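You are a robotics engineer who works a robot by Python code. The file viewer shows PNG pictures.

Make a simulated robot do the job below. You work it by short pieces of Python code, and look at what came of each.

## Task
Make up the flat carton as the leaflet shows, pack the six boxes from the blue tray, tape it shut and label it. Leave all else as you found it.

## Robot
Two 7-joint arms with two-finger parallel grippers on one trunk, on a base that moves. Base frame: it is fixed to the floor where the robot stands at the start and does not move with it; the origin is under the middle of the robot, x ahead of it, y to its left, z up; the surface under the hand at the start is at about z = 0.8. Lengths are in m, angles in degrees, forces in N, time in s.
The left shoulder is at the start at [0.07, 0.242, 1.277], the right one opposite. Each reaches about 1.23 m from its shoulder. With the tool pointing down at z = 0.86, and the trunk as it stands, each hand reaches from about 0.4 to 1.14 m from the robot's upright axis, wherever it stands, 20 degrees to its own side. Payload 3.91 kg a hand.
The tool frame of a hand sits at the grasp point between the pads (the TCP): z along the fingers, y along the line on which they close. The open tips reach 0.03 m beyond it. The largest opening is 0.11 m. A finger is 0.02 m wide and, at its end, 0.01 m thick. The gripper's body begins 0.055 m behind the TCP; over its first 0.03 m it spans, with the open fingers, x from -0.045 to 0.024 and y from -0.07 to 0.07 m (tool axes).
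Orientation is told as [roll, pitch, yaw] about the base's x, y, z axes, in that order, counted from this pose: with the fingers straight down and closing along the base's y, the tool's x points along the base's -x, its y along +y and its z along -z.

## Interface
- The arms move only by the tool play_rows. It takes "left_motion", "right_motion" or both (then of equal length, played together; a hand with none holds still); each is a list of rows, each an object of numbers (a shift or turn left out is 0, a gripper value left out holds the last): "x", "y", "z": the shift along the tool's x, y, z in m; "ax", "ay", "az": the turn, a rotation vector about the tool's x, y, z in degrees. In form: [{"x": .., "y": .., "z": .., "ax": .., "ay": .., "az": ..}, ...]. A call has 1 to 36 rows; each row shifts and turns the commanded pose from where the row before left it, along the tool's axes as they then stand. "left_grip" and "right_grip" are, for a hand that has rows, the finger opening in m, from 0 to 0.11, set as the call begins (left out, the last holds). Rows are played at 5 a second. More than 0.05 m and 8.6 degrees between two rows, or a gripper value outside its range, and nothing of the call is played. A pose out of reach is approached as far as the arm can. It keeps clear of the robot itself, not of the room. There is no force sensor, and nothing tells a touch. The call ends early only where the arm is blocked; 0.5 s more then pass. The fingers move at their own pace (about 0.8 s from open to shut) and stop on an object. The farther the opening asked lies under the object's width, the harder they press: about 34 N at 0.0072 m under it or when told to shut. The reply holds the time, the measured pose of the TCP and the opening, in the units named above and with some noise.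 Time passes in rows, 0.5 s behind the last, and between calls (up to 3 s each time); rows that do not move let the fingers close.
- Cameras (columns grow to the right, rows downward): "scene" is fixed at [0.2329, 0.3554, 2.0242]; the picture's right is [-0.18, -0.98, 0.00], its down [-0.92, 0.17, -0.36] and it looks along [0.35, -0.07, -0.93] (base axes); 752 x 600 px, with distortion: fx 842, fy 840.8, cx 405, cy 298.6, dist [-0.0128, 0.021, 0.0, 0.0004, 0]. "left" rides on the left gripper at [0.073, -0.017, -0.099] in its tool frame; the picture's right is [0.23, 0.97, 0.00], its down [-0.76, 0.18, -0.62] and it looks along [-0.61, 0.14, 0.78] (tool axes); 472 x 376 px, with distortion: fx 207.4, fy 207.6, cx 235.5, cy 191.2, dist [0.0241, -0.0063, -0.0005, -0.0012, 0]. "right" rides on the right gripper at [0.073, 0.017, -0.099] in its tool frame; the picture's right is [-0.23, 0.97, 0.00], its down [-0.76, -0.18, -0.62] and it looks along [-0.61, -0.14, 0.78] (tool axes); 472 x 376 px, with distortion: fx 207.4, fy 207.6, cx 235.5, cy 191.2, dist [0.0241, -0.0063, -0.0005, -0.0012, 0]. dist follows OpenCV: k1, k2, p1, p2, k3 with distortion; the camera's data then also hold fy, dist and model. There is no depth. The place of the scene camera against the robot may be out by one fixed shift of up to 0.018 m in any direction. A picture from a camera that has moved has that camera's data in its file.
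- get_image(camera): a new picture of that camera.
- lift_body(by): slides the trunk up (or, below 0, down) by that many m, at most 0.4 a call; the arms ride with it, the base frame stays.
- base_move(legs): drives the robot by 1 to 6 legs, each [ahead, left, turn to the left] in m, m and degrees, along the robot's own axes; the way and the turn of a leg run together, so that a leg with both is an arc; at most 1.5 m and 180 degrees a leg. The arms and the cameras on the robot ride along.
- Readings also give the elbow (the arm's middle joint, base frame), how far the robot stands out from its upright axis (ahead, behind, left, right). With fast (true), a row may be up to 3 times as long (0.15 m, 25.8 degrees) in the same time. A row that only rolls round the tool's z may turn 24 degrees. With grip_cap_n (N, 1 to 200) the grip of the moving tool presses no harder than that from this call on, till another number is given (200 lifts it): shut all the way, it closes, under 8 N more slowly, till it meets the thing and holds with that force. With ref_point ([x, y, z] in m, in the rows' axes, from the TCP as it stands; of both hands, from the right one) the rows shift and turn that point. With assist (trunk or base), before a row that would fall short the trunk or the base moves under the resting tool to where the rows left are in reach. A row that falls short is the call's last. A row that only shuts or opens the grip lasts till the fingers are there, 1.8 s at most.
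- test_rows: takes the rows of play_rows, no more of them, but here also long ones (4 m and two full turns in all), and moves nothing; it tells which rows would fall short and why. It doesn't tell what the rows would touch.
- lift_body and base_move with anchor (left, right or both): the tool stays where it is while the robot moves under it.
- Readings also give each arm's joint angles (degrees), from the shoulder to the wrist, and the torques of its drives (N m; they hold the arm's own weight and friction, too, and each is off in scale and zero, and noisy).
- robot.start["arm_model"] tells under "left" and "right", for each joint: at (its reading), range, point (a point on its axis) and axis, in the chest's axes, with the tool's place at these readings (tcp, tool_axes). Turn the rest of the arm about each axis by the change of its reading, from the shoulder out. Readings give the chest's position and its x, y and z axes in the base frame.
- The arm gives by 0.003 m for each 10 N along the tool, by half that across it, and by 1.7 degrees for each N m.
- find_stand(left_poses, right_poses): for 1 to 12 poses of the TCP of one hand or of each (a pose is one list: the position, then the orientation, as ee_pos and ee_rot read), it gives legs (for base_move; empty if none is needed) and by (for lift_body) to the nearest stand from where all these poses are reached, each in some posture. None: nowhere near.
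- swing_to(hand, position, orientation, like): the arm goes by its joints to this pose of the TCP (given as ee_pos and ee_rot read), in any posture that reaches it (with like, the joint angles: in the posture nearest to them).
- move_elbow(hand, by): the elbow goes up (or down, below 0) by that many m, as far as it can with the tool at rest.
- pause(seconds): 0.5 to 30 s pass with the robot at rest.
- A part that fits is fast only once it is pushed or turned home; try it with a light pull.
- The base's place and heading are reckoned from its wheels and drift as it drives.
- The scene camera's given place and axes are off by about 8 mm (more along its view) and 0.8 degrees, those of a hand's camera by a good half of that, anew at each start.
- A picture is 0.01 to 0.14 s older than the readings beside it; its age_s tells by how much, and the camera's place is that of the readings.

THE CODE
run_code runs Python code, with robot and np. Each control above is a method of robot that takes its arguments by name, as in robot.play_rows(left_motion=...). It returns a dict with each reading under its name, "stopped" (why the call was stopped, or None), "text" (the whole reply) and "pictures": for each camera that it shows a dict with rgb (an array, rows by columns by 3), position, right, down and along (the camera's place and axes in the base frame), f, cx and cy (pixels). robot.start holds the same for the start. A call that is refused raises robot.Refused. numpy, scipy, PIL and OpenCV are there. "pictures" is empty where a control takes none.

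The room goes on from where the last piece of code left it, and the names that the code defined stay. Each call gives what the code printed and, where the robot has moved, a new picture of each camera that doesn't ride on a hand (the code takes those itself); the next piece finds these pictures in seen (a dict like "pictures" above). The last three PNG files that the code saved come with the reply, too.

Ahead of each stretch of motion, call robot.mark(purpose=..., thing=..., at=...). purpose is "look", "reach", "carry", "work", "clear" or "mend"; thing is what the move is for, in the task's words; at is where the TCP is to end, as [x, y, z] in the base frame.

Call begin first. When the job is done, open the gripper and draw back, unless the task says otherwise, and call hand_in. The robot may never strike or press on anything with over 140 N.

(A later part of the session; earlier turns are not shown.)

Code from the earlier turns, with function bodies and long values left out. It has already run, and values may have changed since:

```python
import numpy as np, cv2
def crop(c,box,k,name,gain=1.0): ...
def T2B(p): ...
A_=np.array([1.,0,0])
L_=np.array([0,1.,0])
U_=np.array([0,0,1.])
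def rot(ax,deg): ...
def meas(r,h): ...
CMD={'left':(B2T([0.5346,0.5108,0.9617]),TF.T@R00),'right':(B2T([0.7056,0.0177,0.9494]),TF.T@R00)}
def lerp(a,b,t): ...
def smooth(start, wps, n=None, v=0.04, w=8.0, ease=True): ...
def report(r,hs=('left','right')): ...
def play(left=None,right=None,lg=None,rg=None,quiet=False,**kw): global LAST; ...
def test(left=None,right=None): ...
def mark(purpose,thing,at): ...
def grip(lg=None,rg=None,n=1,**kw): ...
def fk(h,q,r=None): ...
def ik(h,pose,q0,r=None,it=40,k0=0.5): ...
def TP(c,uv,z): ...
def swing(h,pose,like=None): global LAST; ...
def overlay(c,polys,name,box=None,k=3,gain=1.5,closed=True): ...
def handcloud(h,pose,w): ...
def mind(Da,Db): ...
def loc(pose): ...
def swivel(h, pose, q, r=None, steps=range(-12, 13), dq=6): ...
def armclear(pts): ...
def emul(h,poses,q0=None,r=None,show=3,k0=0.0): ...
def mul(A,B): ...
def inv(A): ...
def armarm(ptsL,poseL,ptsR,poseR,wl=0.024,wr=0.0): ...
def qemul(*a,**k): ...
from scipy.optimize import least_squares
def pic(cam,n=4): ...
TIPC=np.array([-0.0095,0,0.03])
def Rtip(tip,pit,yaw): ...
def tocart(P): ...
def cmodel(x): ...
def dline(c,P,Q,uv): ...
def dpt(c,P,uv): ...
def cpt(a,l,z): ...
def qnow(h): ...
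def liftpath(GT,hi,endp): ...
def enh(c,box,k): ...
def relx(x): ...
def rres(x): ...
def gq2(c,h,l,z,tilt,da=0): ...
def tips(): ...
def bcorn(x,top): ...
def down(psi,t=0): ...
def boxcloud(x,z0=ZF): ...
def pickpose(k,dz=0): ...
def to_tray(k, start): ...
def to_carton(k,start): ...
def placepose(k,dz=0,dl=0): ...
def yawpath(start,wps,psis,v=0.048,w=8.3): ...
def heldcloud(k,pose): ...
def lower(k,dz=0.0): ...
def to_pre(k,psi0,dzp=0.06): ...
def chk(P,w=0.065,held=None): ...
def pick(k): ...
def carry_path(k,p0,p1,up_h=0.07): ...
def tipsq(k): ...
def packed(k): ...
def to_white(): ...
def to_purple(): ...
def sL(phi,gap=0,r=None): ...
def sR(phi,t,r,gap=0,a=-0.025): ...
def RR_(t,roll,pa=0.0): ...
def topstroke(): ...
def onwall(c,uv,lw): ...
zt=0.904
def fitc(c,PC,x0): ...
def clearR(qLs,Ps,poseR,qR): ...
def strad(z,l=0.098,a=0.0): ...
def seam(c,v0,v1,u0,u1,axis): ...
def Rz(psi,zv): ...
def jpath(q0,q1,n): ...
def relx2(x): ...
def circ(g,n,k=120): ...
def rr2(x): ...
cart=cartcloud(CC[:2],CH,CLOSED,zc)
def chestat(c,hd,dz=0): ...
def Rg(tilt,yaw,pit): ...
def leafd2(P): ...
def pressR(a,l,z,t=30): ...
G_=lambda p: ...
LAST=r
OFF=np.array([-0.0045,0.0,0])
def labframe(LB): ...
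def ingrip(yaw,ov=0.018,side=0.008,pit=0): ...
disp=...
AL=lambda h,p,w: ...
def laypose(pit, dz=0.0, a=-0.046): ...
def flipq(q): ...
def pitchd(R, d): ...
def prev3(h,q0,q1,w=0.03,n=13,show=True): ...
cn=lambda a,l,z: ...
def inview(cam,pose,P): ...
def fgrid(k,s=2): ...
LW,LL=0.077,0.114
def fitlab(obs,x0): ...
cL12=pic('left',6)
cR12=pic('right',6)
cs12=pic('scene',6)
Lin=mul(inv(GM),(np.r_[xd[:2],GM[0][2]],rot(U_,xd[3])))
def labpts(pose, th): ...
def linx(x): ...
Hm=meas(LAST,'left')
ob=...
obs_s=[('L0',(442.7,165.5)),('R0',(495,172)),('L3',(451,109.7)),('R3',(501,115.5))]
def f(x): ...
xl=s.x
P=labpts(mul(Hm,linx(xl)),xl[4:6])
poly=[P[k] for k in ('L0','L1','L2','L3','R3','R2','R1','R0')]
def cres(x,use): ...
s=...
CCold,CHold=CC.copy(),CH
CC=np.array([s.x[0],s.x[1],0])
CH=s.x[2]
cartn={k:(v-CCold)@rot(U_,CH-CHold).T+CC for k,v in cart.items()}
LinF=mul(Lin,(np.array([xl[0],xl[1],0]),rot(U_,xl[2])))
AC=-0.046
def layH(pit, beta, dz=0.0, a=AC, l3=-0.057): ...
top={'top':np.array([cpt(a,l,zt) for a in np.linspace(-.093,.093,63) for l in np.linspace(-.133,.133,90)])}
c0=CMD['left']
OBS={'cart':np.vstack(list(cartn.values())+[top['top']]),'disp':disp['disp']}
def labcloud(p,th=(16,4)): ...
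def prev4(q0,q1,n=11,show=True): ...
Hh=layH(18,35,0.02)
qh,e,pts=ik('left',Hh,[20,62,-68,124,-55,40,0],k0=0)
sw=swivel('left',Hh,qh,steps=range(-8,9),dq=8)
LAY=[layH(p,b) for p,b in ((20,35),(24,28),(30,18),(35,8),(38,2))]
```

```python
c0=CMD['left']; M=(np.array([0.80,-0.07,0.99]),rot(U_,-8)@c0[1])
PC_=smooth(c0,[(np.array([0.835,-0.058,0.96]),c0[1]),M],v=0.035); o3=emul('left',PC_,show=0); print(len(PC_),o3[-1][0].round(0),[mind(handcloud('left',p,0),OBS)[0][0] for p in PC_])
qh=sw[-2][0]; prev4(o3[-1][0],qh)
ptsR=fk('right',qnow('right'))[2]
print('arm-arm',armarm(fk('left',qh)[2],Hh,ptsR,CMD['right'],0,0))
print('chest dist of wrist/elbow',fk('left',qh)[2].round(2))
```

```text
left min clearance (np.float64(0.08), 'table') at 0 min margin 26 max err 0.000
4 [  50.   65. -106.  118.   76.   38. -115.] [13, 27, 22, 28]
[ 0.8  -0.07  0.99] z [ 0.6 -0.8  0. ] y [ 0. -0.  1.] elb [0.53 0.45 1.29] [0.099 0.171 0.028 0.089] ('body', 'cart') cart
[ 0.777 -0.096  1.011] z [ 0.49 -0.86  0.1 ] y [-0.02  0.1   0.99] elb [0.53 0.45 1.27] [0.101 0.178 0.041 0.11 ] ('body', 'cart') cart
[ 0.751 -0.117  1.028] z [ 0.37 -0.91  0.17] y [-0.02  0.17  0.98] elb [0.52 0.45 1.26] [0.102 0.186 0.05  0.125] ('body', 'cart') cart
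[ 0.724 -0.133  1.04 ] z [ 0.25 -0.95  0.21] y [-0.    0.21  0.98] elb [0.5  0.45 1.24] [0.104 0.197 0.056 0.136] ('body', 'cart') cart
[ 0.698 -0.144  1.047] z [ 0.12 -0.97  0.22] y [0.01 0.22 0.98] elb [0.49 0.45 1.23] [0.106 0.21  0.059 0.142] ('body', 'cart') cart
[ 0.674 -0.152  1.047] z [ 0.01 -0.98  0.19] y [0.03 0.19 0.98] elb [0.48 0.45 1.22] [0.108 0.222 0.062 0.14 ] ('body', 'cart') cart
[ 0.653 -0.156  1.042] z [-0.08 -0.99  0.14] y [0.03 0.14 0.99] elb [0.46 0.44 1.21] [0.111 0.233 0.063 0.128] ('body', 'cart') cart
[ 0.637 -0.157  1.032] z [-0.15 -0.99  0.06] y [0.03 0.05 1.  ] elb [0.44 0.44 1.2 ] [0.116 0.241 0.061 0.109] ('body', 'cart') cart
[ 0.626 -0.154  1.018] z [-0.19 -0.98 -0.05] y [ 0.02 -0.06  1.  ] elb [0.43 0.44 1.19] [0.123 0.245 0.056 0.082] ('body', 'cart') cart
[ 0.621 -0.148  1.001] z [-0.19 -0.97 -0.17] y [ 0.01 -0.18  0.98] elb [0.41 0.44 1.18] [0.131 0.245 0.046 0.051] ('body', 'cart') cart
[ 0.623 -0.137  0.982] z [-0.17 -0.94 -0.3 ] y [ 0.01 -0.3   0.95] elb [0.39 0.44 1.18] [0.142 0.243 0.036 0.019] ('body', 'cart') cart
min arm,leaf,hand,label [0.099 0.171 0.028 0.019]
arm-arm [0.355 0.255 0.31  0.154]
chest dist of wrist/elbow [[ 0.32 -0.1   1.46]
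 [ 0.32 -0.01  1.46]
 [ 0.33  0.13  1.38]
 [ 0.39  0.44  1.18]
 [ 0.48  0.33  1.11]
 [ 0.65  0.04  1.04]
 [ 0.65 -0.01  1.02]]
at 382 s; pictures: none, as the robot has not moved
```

```python
t_=test(PC_); assert 'every row' in t_['text']
mark('carry','label (onto the top of the carton)',LAY[-1][0])
r=play(PC_)
r=swing('left',Hh,qh)
cL13=pic('left',6); cR13=pic('right',8); cs13=pic('scene',6)
def lpoly(p,th,Li=None): P=labpts(mul(p,Li or LinF),th); return [P[k] for k in ('L0','L1','L2','L3','R3','R2','R1','R0')]
TGT=lambda:[cpt(a,l,zt) for a,l in ((AC-LW/2,LL/2),(AC+LW/2,LL/2),(AC+LW/2,-LL/2),(AC-LW/2,-LL/2))]
TOP=lambda:[cpt(a,l,zt) for a,l in ((-.093,-.13),(.093,-.13),(.093,.13),(-.093,.13))]
Hm=meas(LAST,'left')
overlay(cL13,[lpoly(Hm,(14,3)),TGT(),TOP()],'l.png',(60,20,320,240),5,1.4); overlay(cR13,[lpoly(Hm,(14,3)),TGT(),TOP()],'r.png',(0,50,300,270),5,1.3)
```

```text
every row is in reach
left p [ 0.8014 -0.0677  0.9894] err mm [ 1.4  2.3 -0.6] rot err [0.2 0.1 0.3] w 0.0003 q [50.0, 65.8, -105.2, 118.6, 76.9, 37.7, -117.1] tq [20.8, 18.21, 9.84, 9.61, -0.81, 0.41, -0.08] elb [0.53 0.46 1.29]
t 383.7 stopped None chest [0.3081, -0.1684, 1.4588]
left p [ 0.6235 -0.1364  0.9837] err mm [0.5 0.5 1.5] rot err [-0.1  0.3 -0.2] w 0.0003 q [4.9, 61.2, -51.0, 126.5, -62.8, 39.0, 4.6] tq [11.71, 26.05, 9.48, 13.34, 0.16, -0.61, -0.13] elb [0.39 0.45 1.17]
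t 389.2 stopped None chest [0.3066, -0.1695, 1.4584]
at 389 s; pictures: scene, l.png, r.png
```

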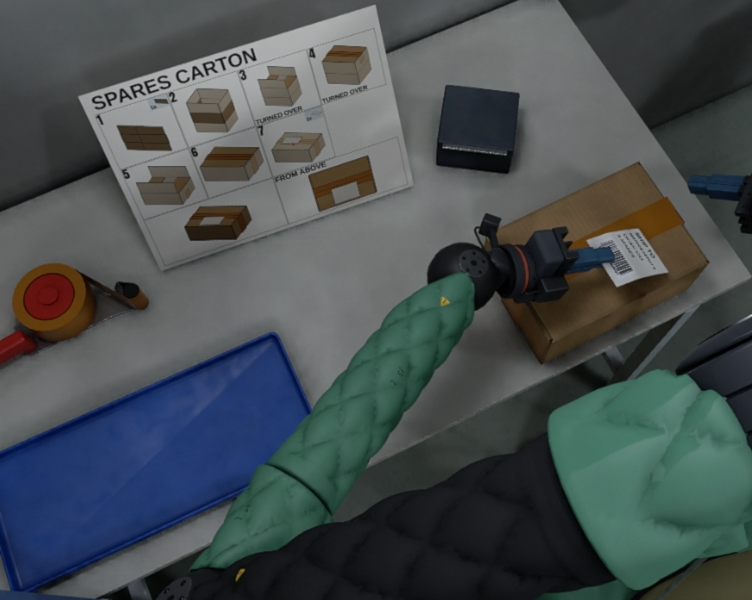

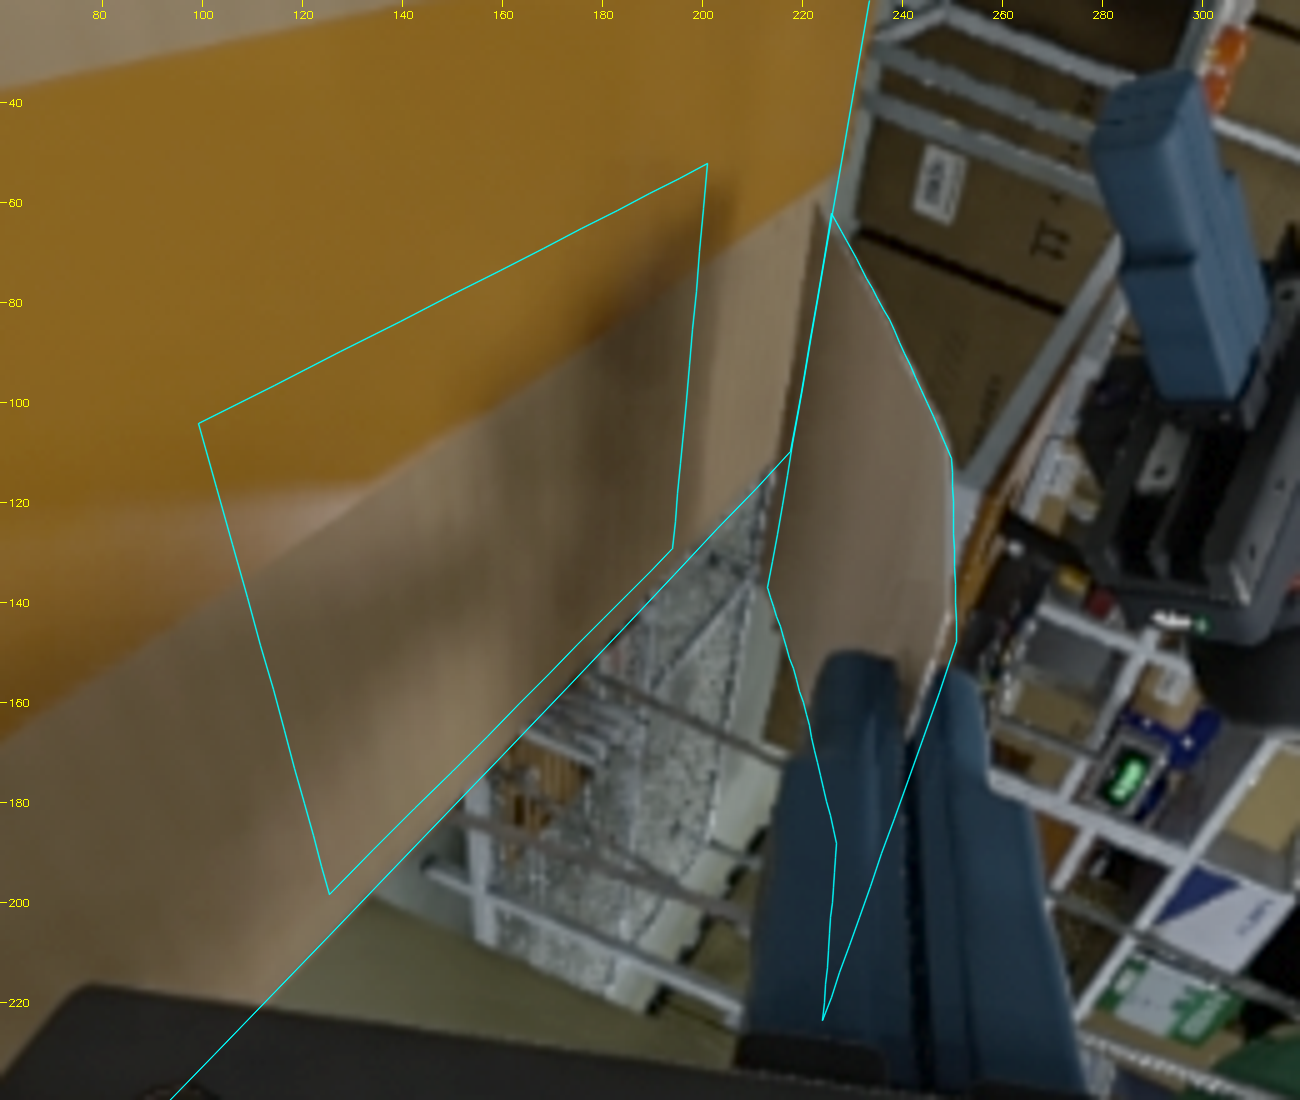

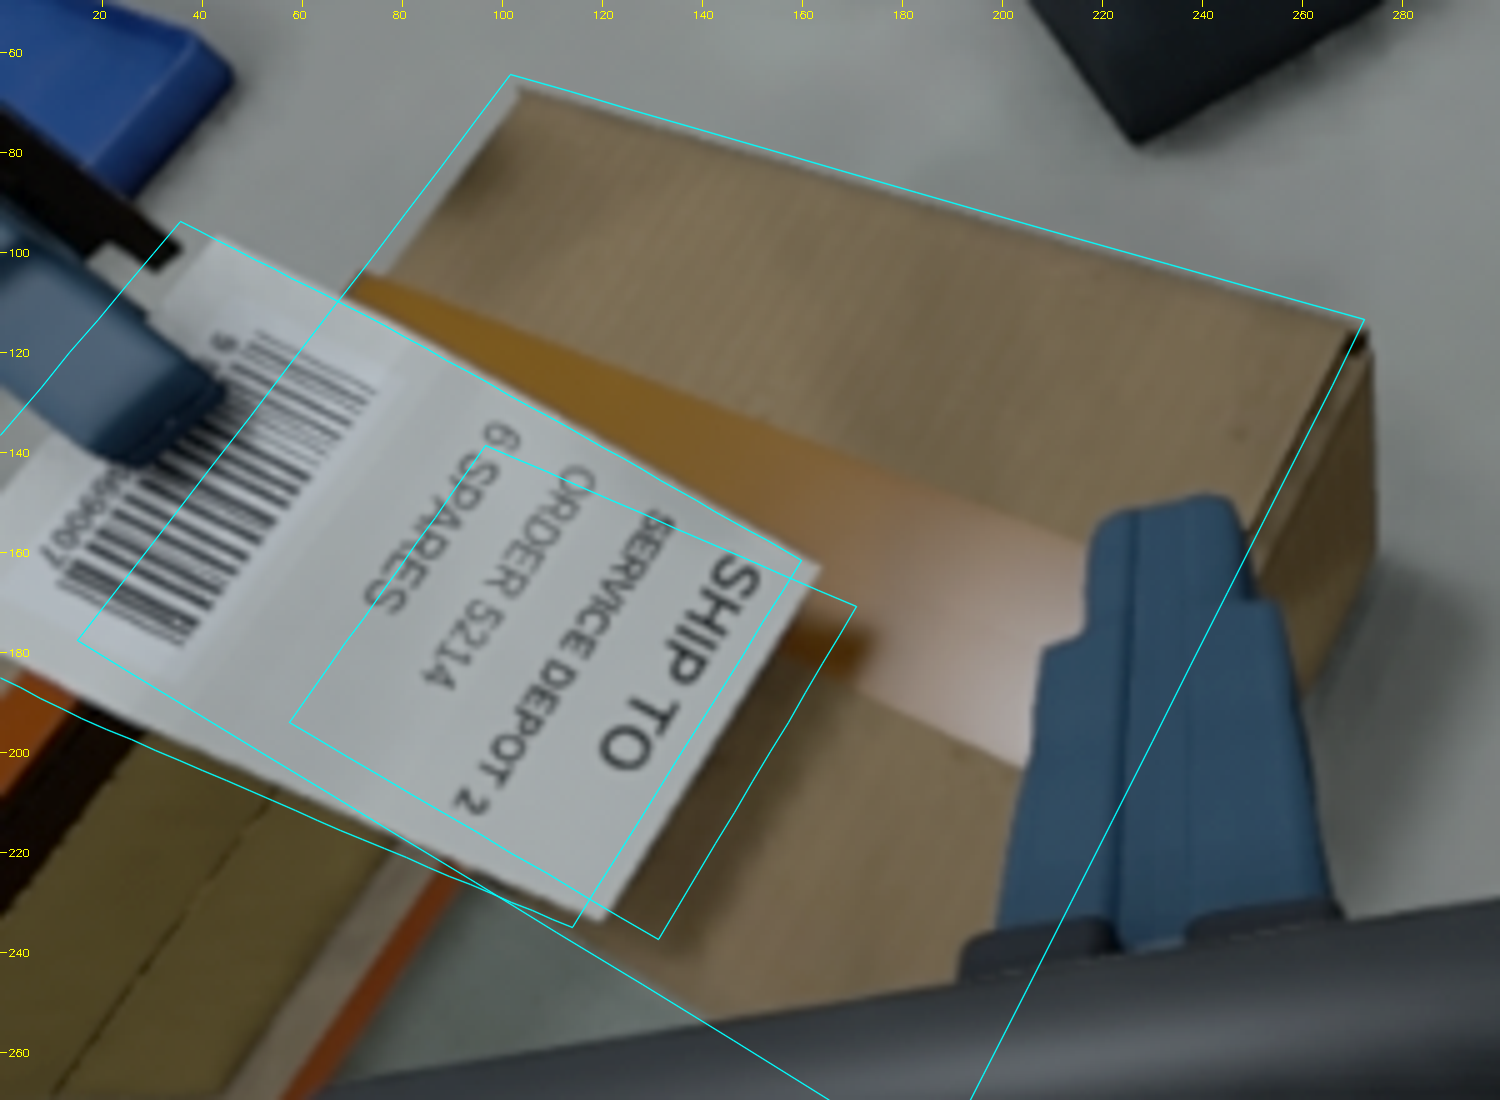

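```python
crop(cs13,(570,210,690,300),10,'s.png',1.2); crop(cL13,(0,0,472,376),3,'l.png',1.4)
obR=[('L0',(42.7,95.5)),('L3',(163.3,162.5)),('R3',(119.3,233.5))]
lnR=[('R1','R2',(40,199.5)),('R2','R3',(80,217.3)),('L1','L2',(100,127.3)),('L0','L1',(60,104.3)),('R0','R1',(2,181.5))]
obL=[('L0',(249.3,143.5)),('L1',(249.6,107)),('L3',(224.5,62.5)),('R3',(212.3,135.5))]
def model(x):
    Hc=(Hm[0]+x[:3],Hm[1]); Li=mul(LinF,(np.array([x[3],x[4],0]),rot(U_,x[5]))); return Hc,Li,labpts(mul(Hc,Li),x[6:8])
def shifted(c,d): e=dict(c); e['position']=c['position']+T2B(d); return e
def f(x):
    Hc,Li,P=model(x); cl=shifted(cL13,x[:3])
    r=[dpt(cR13,P[k],np.array(uv)) for k,uv in obR]+[[dline(cR13,P[a],P[b],np.array(uv)) for a,b,uv in lnR]]+[0.7*dpt(cl,P[k],np.array(uv)) for k,uv in obL]
    tp=lambda a:(cpt(a,0.13,zt),cpt(a,-0.13,zt))
    r+=[[0.5*dline(cl,*tp(-0.0235),np.array(uv)) for uv in ((60,167.5),(140,111.5),(220,58.5))],[0.5*dline(cl,*tp(0.0235),np.array(uv)) for uv in ((60,37),(150,19.7))]]
    r+=[[0.5*dline(cl,cpt(-0.093,-0.127,zt),cpt(0.093,-0.127,zt),np.array(uv)) for uv in ((214.5,110),(222.3,60))]]
    return np.concatenate(r+[x[:3]/0.003,x[3:5]/0.003,[x[5]/2,(x[7]-x[6]/4.5)/2]])
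s=least_squares(f,[0,0,0,0,0,0,14,3],x_scale=[.001]*5+[1]*3); print(s.x,f(s.x).round(1))
xh=s.x; Hc,Li,P=model(xh); print({k:tocart(v) for k,v in P.items()})
```

```text
[ 0.0015 -0.0001 -0.0013  0.0027  0.0008 -0.3333 15.1285  3.0389] [-0.7 -1.1  0.7 -0.1 -0.4  1.1 -0.9 -0.6  1.7  0.5 -0.9  1.3 -0.2  0.2  0.8 -0.1 -1.4 -0.3 -0.   0.2 -1.3 -1.  -0.1  0.1 -1.6 -2.1  0.5 -0.  -0.4
  0.9  0.3 -0.2 -0.2]
{'L0': array([-0.0048,  0.0389,  0.9784]), 'R0': array([-0.0818,  0.0396,  0.979 ]), 'L1': array([-0.0052,  0.0028,  0.9667]), 'R1': array([-0.0822,  0.0034,  0.9673]), 'L2': array([-0.0056, -0.0291,  0.946 ]), 'R2': array([-0.0826, -0.0284,  0.9466]), 'L3': array([-0.006 , -0.0598,  0.9236]), 'R3': array([-0.083 , -0.0591,  0.9242])}
at 389 s; pictures: s.png, l.png
```

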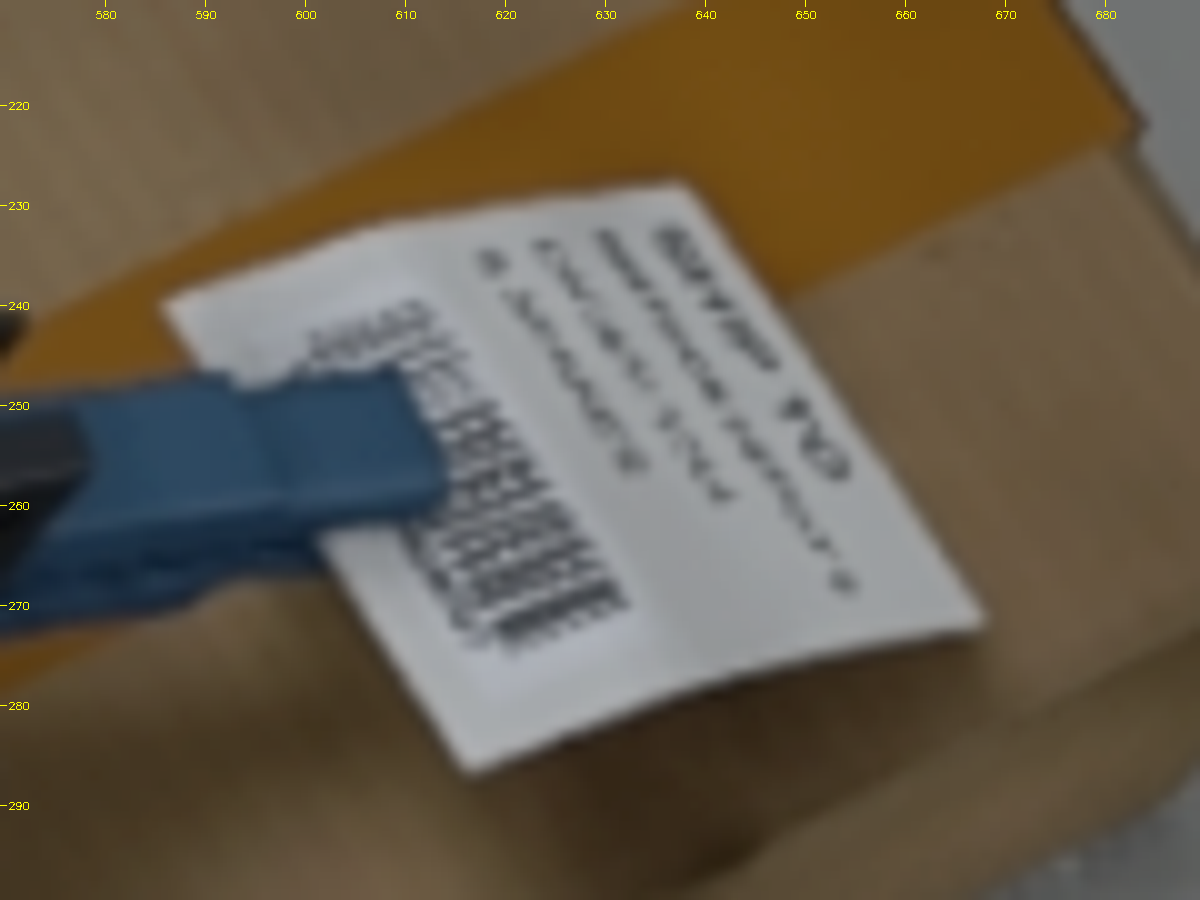

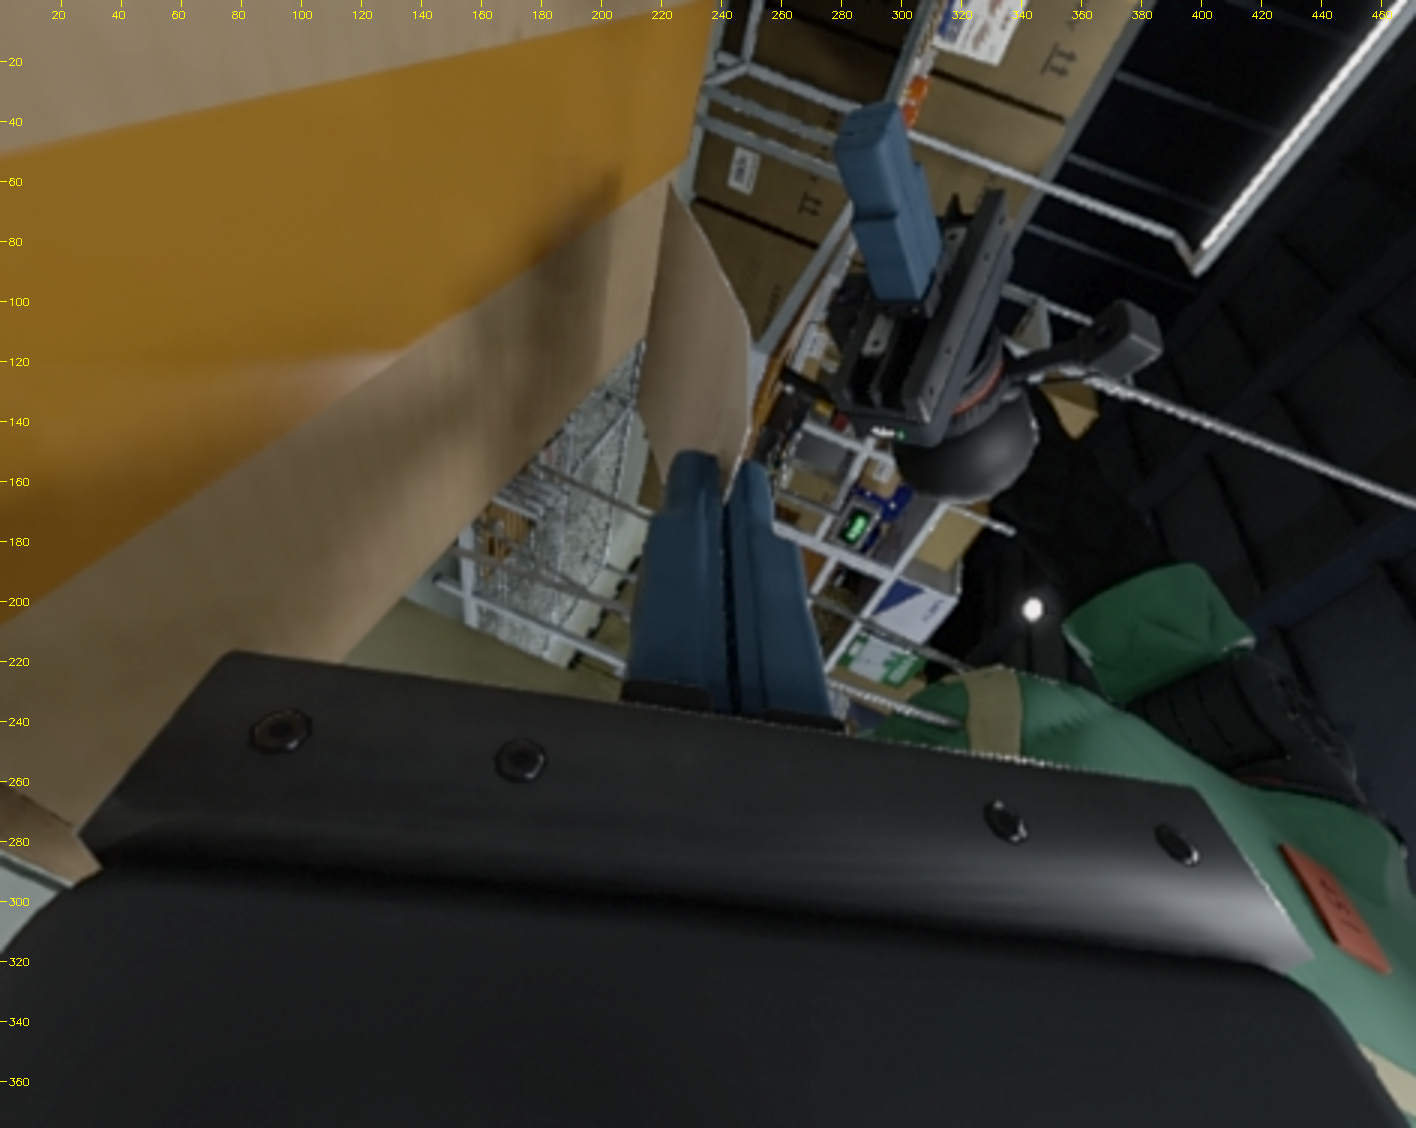

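```python
LinF=mul(Li,(np.zeros(3),np.eye(3))); AC=-0.0455
def layC(*a,**k): p=layH(*a,**k); return (p[0]-xh[:3]*np.array([1,1,0]),p[1])
LAYP=[layC(18.5,35.5,0.014),layC(19.5,36,0.006),layC(20.5,36.5,0.0),layC(23,32,0.0),layC(26.5,26,0.0),layC(30,19,0.0),layC(33,12.5,0.0),layC(35.5,7,0.0),layC(37,3.5,0.0),layC(37.5,2.3,0.0)]
PY,PP=35,68
Rp=lambda a,l,dz:Rtip(cpt(a,l,zt+dz),PP,PY)
pr=smooth(CMD['right'],[Rtip(cpt(-0.03,-0.105,zt+0.05),52,PY),Rp(AC,-0.046,0.025)],n=len(LAYP))
oL=emul('left',LAYP,show=3); oR=emul('right',pr,show=3)
for a,b,p,q in zip(oL,oR,LAYP,pr): print(armarm(a[2],p,b[2],q,0,0),mind(handcloud('left',p,0),top)[0],mind(handcloud('right',q,0),top)[0])
for l in (-0.038,0,0.01):
    q,e,pts=ik('right',Rp(AC,l,0),oR[-1][0],k0=0); print(l,q.round(0),armarm(oL[-1][2],LAYP[-1],pts,Rp(AC,l,0),0,0))
t_=test(LAYP,pr)
```

```text
0 [  5.  61. -51. 126. -62.  39.   4.] err 0.000 m 18 elb [0.39 0.44 1.18] (np.float64(0.14), 'upright')
3 [  7.  62. -54. 126. -69.  38.  10.] err 0.000 m 18 elb [0.4  0.44 1.18] (np.float64(0.134), 'upright')
6 [ 12.  63. -59. 127. -84.  39.  26.] err 0.000 m 17 elb [0.42 0.45 1.19] (np.float64(0.122), 'upright')
9 [ 14.  62. -61. 127. -91.  40.  33.] err 0.000 m 17 elb [0.42 0.44 1.19] (np.float64(0.122), 'upright')
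left min clearance (np.float64(0.121), 'upright') at 7 min margin 17 max err 0.000
0 [  14.   52.  -73.  139.  -16.  -52. -124.] err 0.000 m 5 elb [ 0.37 -0.91  1.11] (np.float64(0.236), 'table')
3 [  19.   47.  -76.  141.   -2.  -67. -130.] err 0.000 m 3 elb [ 0.42 -0.88  1.09] (np.float64(0.265), 'table')
6 [  22.   39.  -77.  139.    8.  -82. -133.] err 0.000 m 5 elb [ 0.46 -0.82  1.05] (np.float64(0.261), 'table')
9 [  24.   32.  -77.  135.   15.  -92. -133.] err 0.000 m 9 elb [ 0.49 -0.76  1.02] (np.float64(0.238), 'table')
right min clearance (np.float64(0.236), 'table') at 0 min margin 3 max err 0.000
[0.355 0.248 0.304 0.151] (32, 'body', 'top') (50, 'fing', 'top')
[0.355 0.243 0.292 0.141] (27, 'body', 'top') (50, 'fing', 'top')
[0.355 0.237 0.28  0.131] (23, 'body', 'top') (50, 'fing', 'top')
[0.348 0.234 0.268 0.125] (24, 'body', 'top') (50, 'fing', 'top')
[0.33  0.232 0.254 0.118] (24, 'body', 'top') (49, 'fing', 'top')
[0.309 0.221 0.237 0.108] (22, 'body', 'top') (45, 'fing', 'top')
[0.283 0.2   0.216 0.096] (20, 'body', 'top') (40, 'fing', 'top')
[0.256 0.179 0.195 0.081] (14, 'fing', 'top') (34, 'fing', 'top')
[0.23  0.158 0.175 0.066] (9, 'fing', 'top') (27, 'fing', 'top')
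[0.218 0.149 0.166 0.059] (8, 'fing', 'top') (25, 'fing', 'top')
-0.038 [  23.   31.  -78.  132.   14.  -89. -133.] [0.205 0.129 0.163 0.052]
0 [  24.   26.  -79.  130.   13.  -92. -133.] [0.171 0.1   0.13  0.015]
0.01 [  24.   25.  -79.  129.   13.  -92. -132.] [0.162 0.093 0.121 0.006]
every row is in reach
at 389 s; pictures: scene
```

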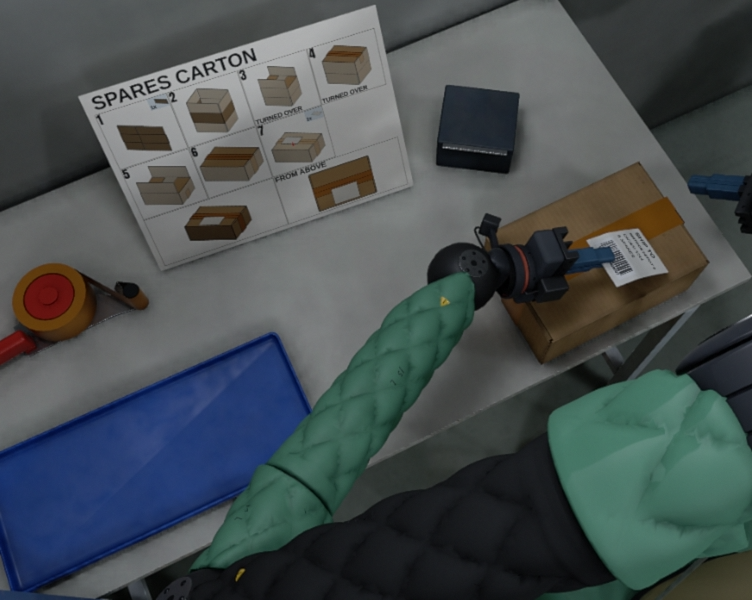

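```python
r=play(LAYP,pr)
cL14=pic('left',6); cR14=pic('right',8); cs14=pic('scene',6)
overlay(cL14,[TGT()],'l.png',(100,0,360,240),5,1.4); overlay(cR14,[TGT(),TOP()],'r.png',(0,0,472,280),3,1.3); overlay(cs14,[TGT(),TOP()],'s.png',(520,170,730,360),6,1.3)
```

```text
left p [ 0.6211 -0.1277  0.9364] err mm [ 0.7  0.8 -1.2] rot err [ 0.1  0.  -0. ] w 0.0003 q [13.3, 62.1, -60.7, 128.3, -93.8, 40.4, 35.2] tq [13.27, 24.54, 8.84, 14.1, 0.03, -1.13, -0.22] elb [0.42 0.45 1.19]
right p [ 0.611  -0.2358  0.9633] err mm [-1.2 -0.9  2.9] rot err [-0.   0.2 -0.1] w 0.0 q [23.6, 32.3, -77.3, 136.3, 14.6, -92.1, -132.9] tq [19.38, 3.46, 7.08, 15.55, -0.45, 0.46, 0.21] elb [ 0.48 -0.76  1.03]
t 391.6 stopped None chest [0.3075, -0.1664, 1.4594]
at 392 s; pictures: scene, l.png, r.png, s.png
```

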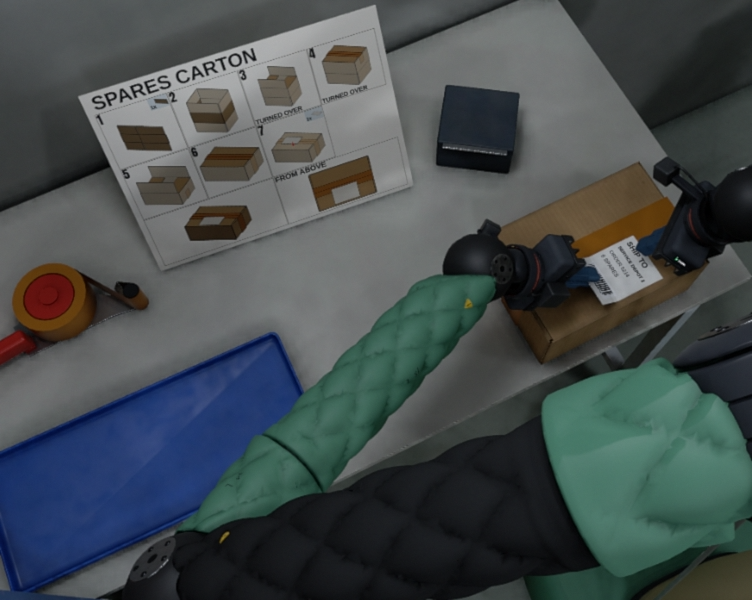

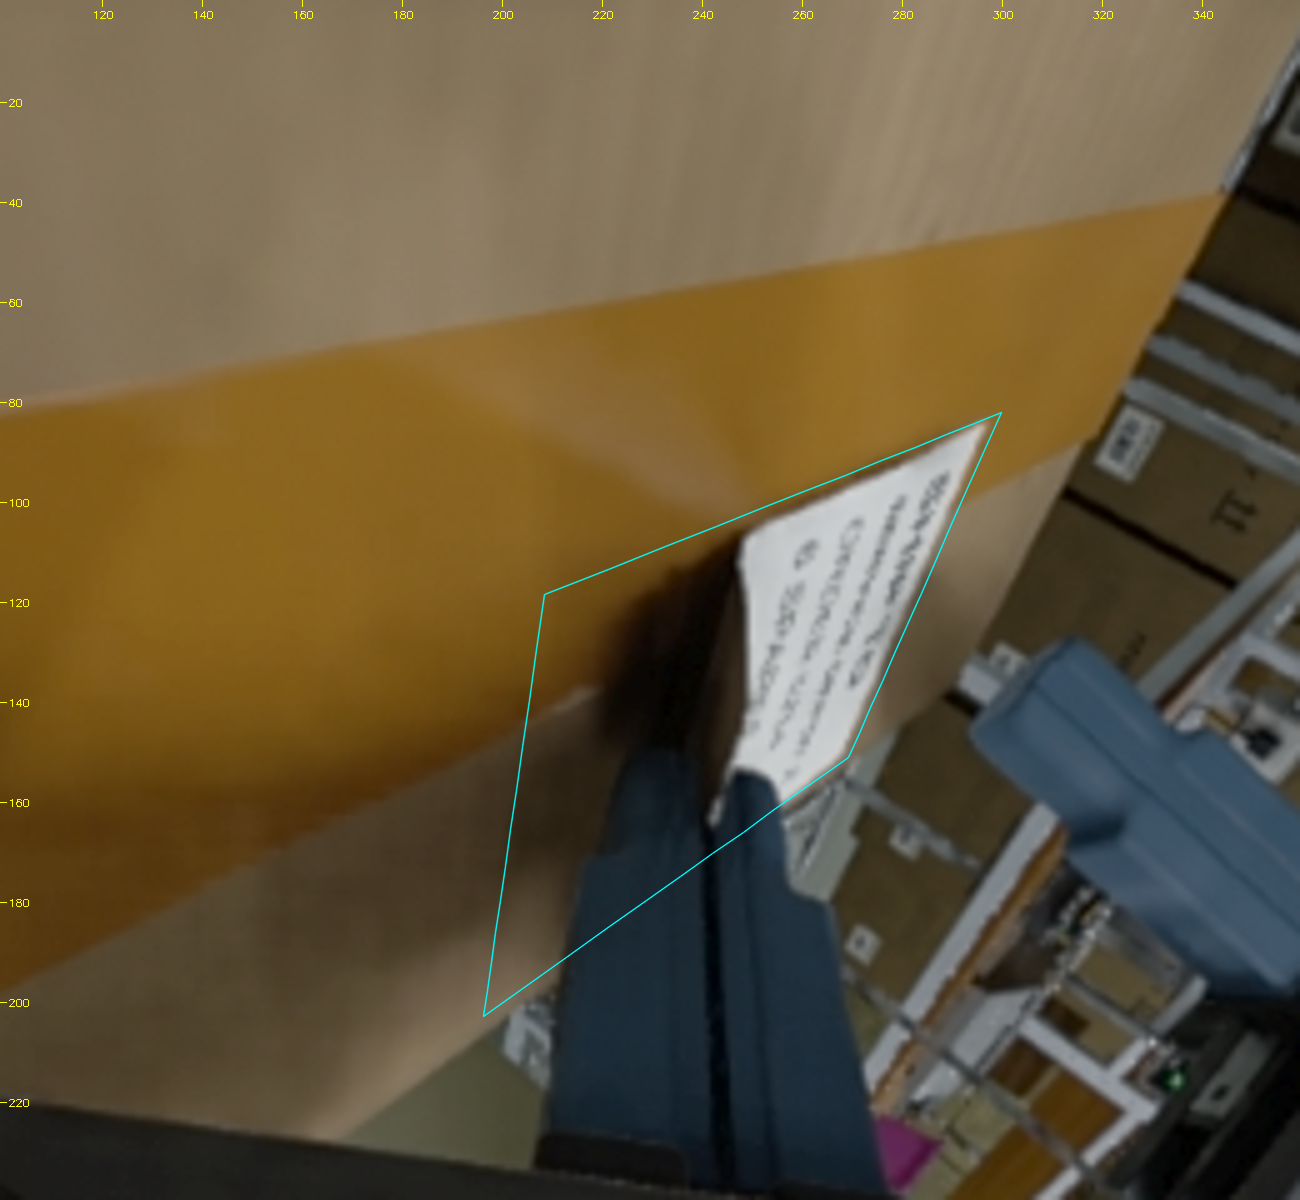

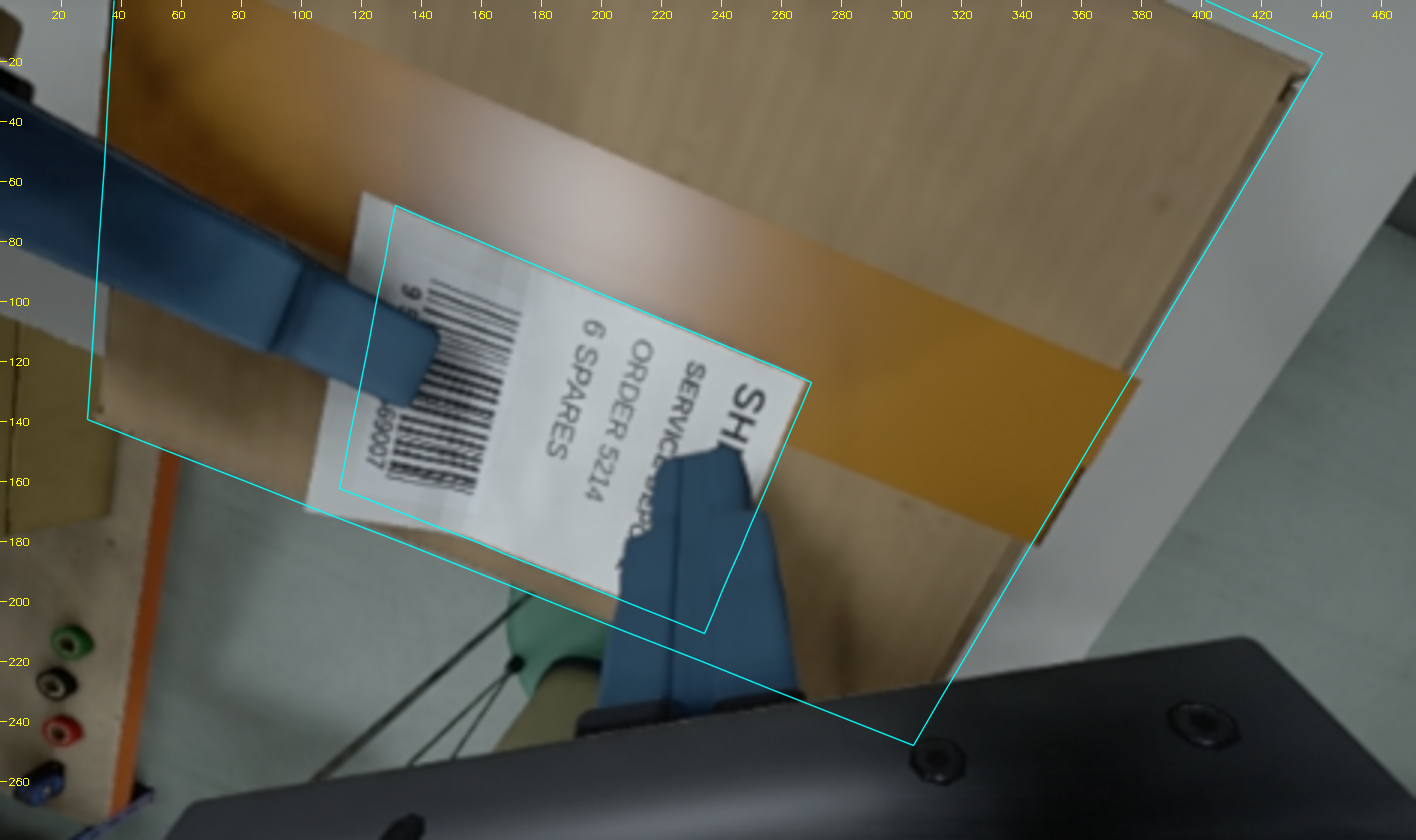

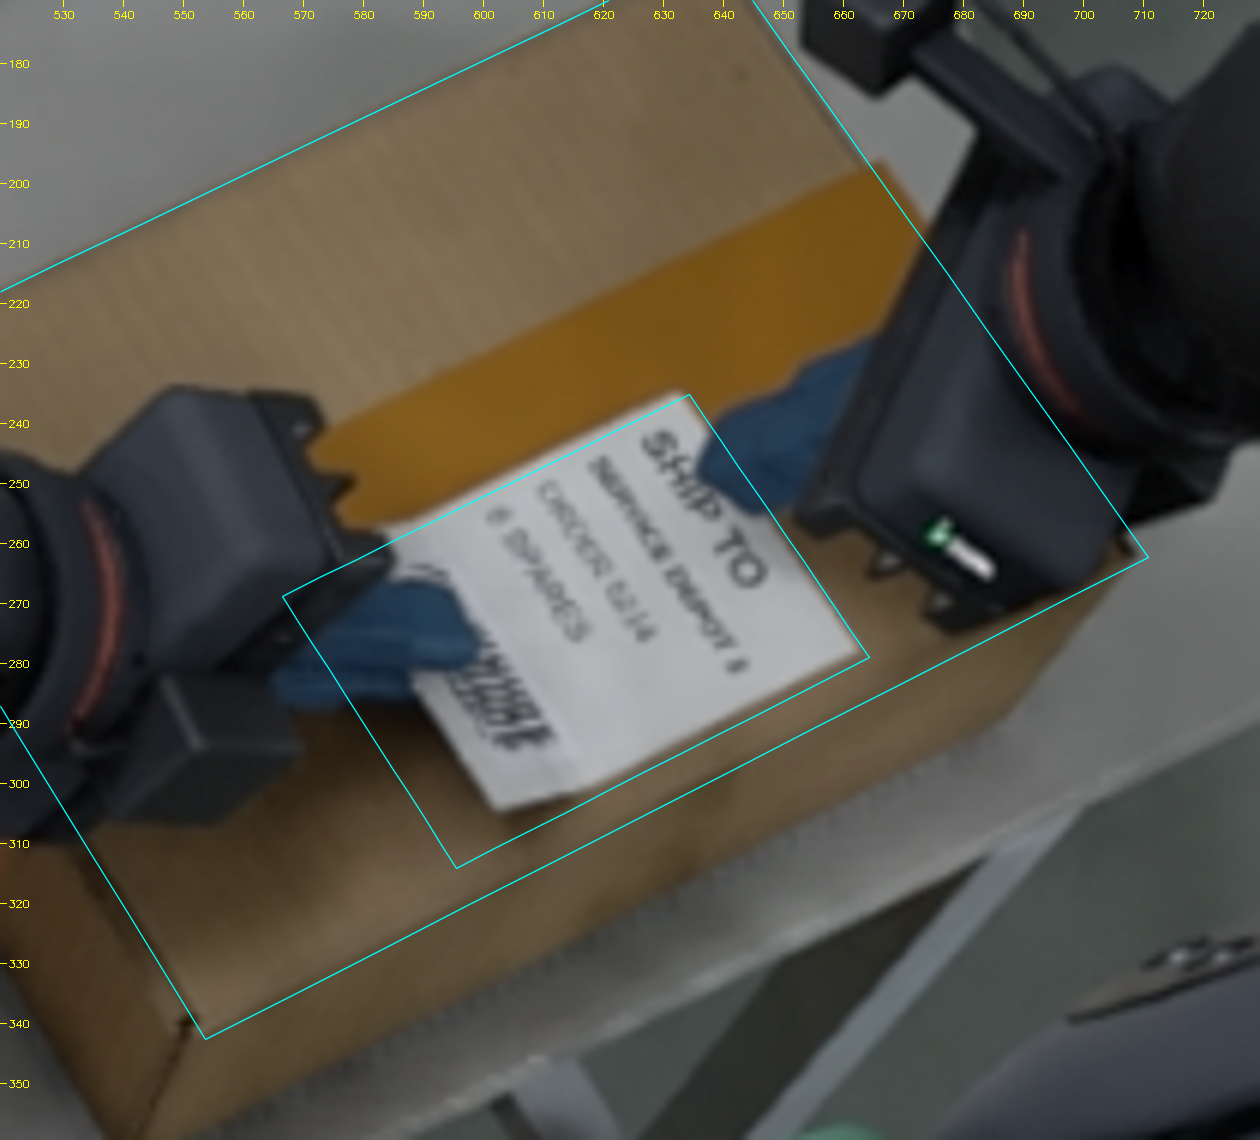

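```python
tq0=np.array(LAST['right_joint torques'])
pr=[Rp(AC,-0.041,0.013),Rp(AC,-0.038,0.004),Rp(AC,-0.038,-0.001),Rp(AC,-0.038,-0.005),Rp(AC,-0.038,-0.006)]
mark('work','label (press it on)',pr[-1][0])
r=play(None,pr)
m=meas(r,'right'); print('tip',tocart(m[0]+m[1]@TIPC))
def forceR(r,tq0):
    p,R,pts,axs=fk('right',np.array(r['right_joint angles']),r); J=np.cross(axs,p+R@TIPC-pts); return np.linalg.lstsq(J,np.array(r['right_joint torques'])-tq0,rcond=None)[0]
print('F',forceR(r,tq0))
cL15=pic('left',6); cR15=pic('right',6)
overlay(cL15,[TGT()],'l.png',(100,0,360,240),4,1.4); overlay(cR15,[TGT(),TOP()],'r.png',(0,0,472,280),3,1.3)
```

```text
right p [ 0.6103 -0.2268  0.9383] err mm [-1.7  0.1  8.9] rot err [0.4 0.  0.1] w 0.0 q [22.4, 31.7, -78.0, 133.4, 12.9, -89.2, -133.2] tq [15.48, 8.4, 3.9, 9.69, -0.12, -0.61, 0.17] elb [ 0.48 -0.76  1.02]
t 392.8 stopped None chest [0.3075, -0.1671, 1.4599]
tip [-0.0473 -0.0376  0.9069]
F [ -0.7896  -2.9702 -11.7066]
at 393 s; pictures: scene, l.png, r.png
```

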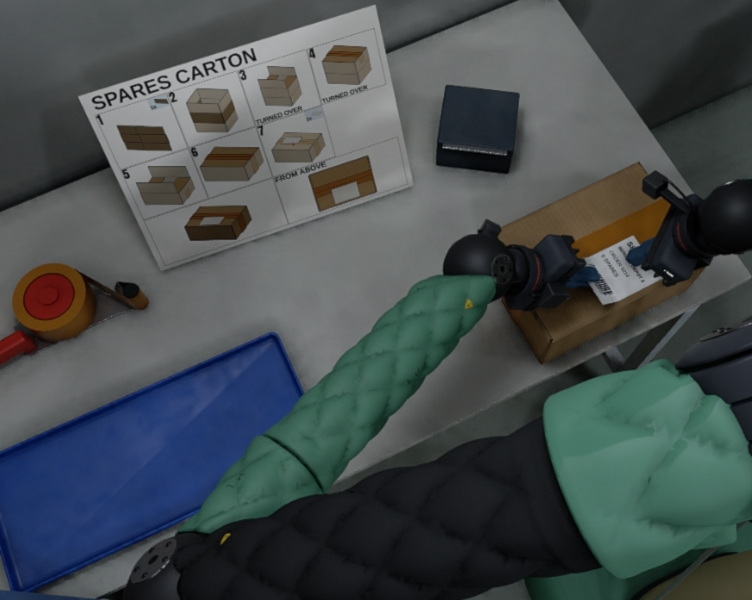

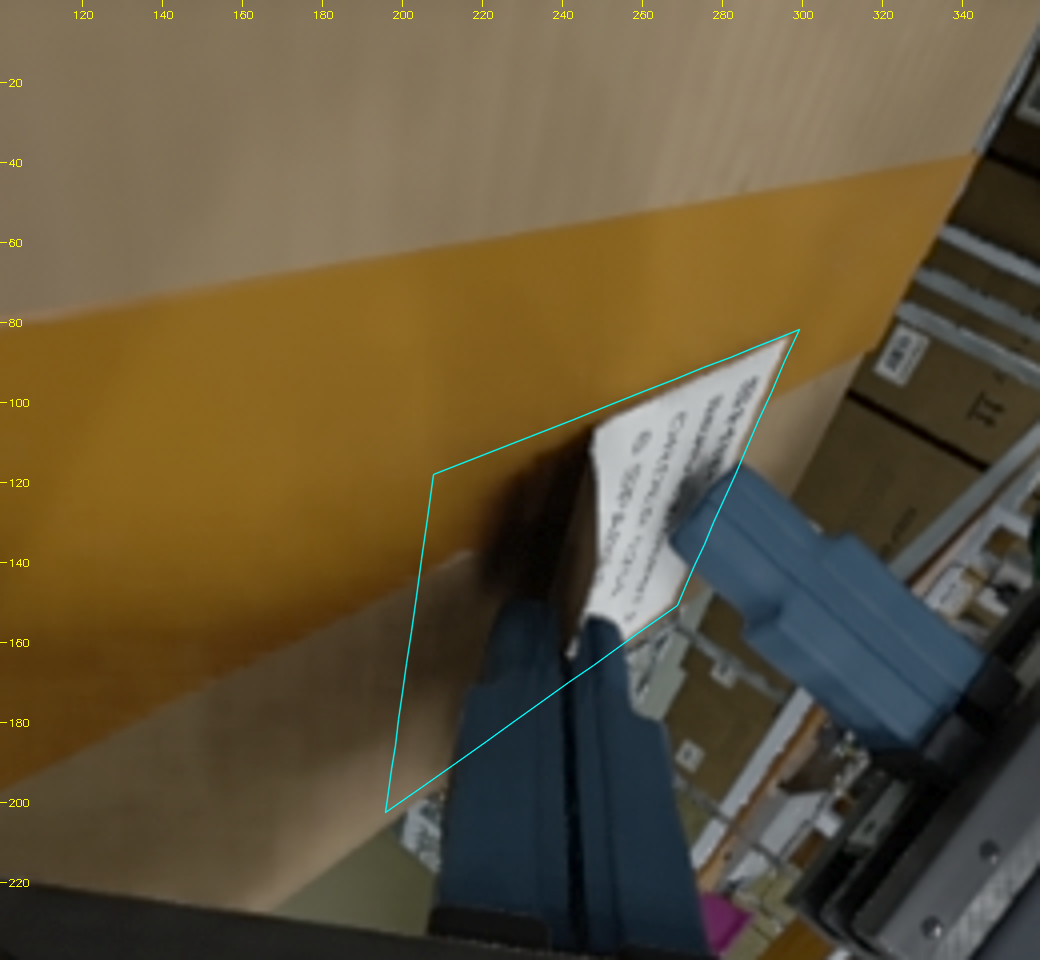

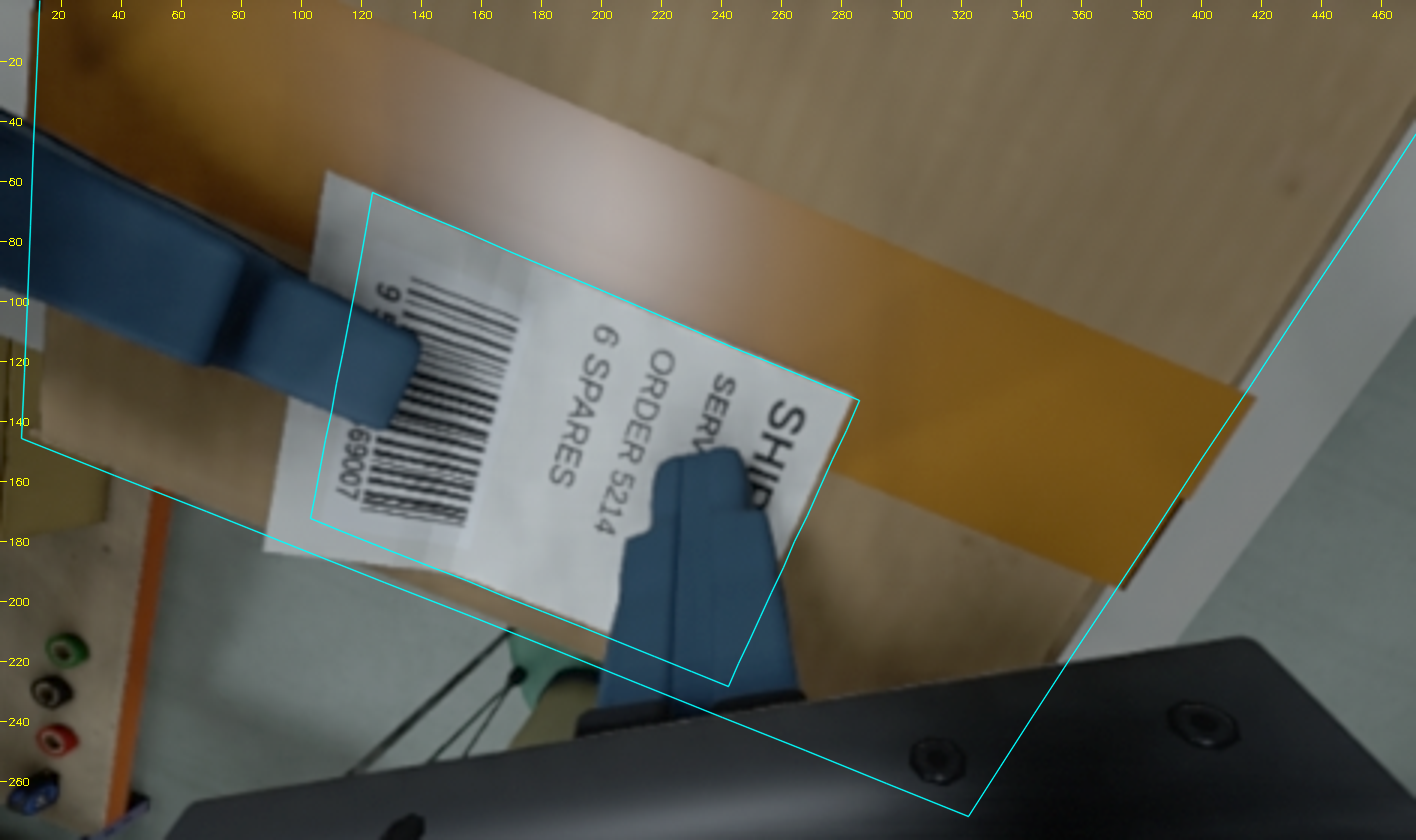

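```python
c0=CMD['left']; ub=-mul(c0,LinF)[1][:,0]; print(ub)
PW=[(c0[0]+ub*d+U_*u,c0[1]) for d,u in ((0.004,0.0),(0.013,0.0),(0.026,0.0),(0.045,0.0),(0.07,0.0),(0.095,0.0),(0.11,0.0))]
o=emul('left',PW,show=3); print([mind(handcloud('left',p,0.006),top)[0][0] for p in PW]); t_=test(PW); assert 'every row' in t_['text']
mark('clear','label (let go of its end)',PW[-1][0])
r=grip(lg=0.006,quiet=True); print(r['left_gripper_width'])
r=play(PW); report(r,['right'])
cL16=pic('left',6); cR16=pic('right',6)
crop(cL16,(100,0,360,240),4,'l.png',1.4); overlay(cR16,[TGT(),TOP()],'r.png',(0,0,472,280),3,1.3)
```

```text
[-0.0164  0.7932  0.6088]
0 [ 13.  62. -60. 128. -91.  40.  33.] err 0.000 m 16 elb [0.42 0.45 1.19] (np.float64(0.119), 'upright')
3 [ 13.  67. -59. 130. -86.  40.  30.] err 0.000 m 14 elb [0.42 0.47 1.23] (np.float64(0.103), 'beam_hi')
6 [ 12.  75. -55. 132. -76.  40.  23.] err 0.000 m 12 elb [0.4 0.5 1.3] (np.float64(0.053), 'beam_hi')
left min clearance (np.float64(0.053), 'beam_hi') at 6 min margin 12 max err 0.000
[8, 13, 21, 33, 48, 63, 73]
every row is in reach
0.0064
left p [ 0.6176 -0.0403  1.0068] err mm [-1.1  0.9  2.2] rot err [ 0.3  0.1 -0.1] w 0.0064 q [11.6, 75.8, -55.2, 133.4, -77.5, 39.4, 24.2] tq [11.66, 30.59, 9.93, 11.13, 0.1, -0.71, -0.12] elb [0.4  0.5  1.31]
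t 395.5 stopped None chest [0.3071, -0.1659, 1.4599]
right p [ 0.6104 -0.2268  0.9381] err mm [-1.6  0.1  8.7] rot err [0.5 0.1 0.1] w 0.0 q [22.4, 31.8, -78.0, 133.4, 13.1, -89.0, -133.3] tq [16.45, 7.97, 3.09, 10.5, -0.21, -0.73, 0.2] elb [ 0.48 -0.76  1.02]
t 395.5 stopped None chest [0.3071, -0.1659, 1.4599]
at 395 s; pictures: scene, l.png, r.png
```

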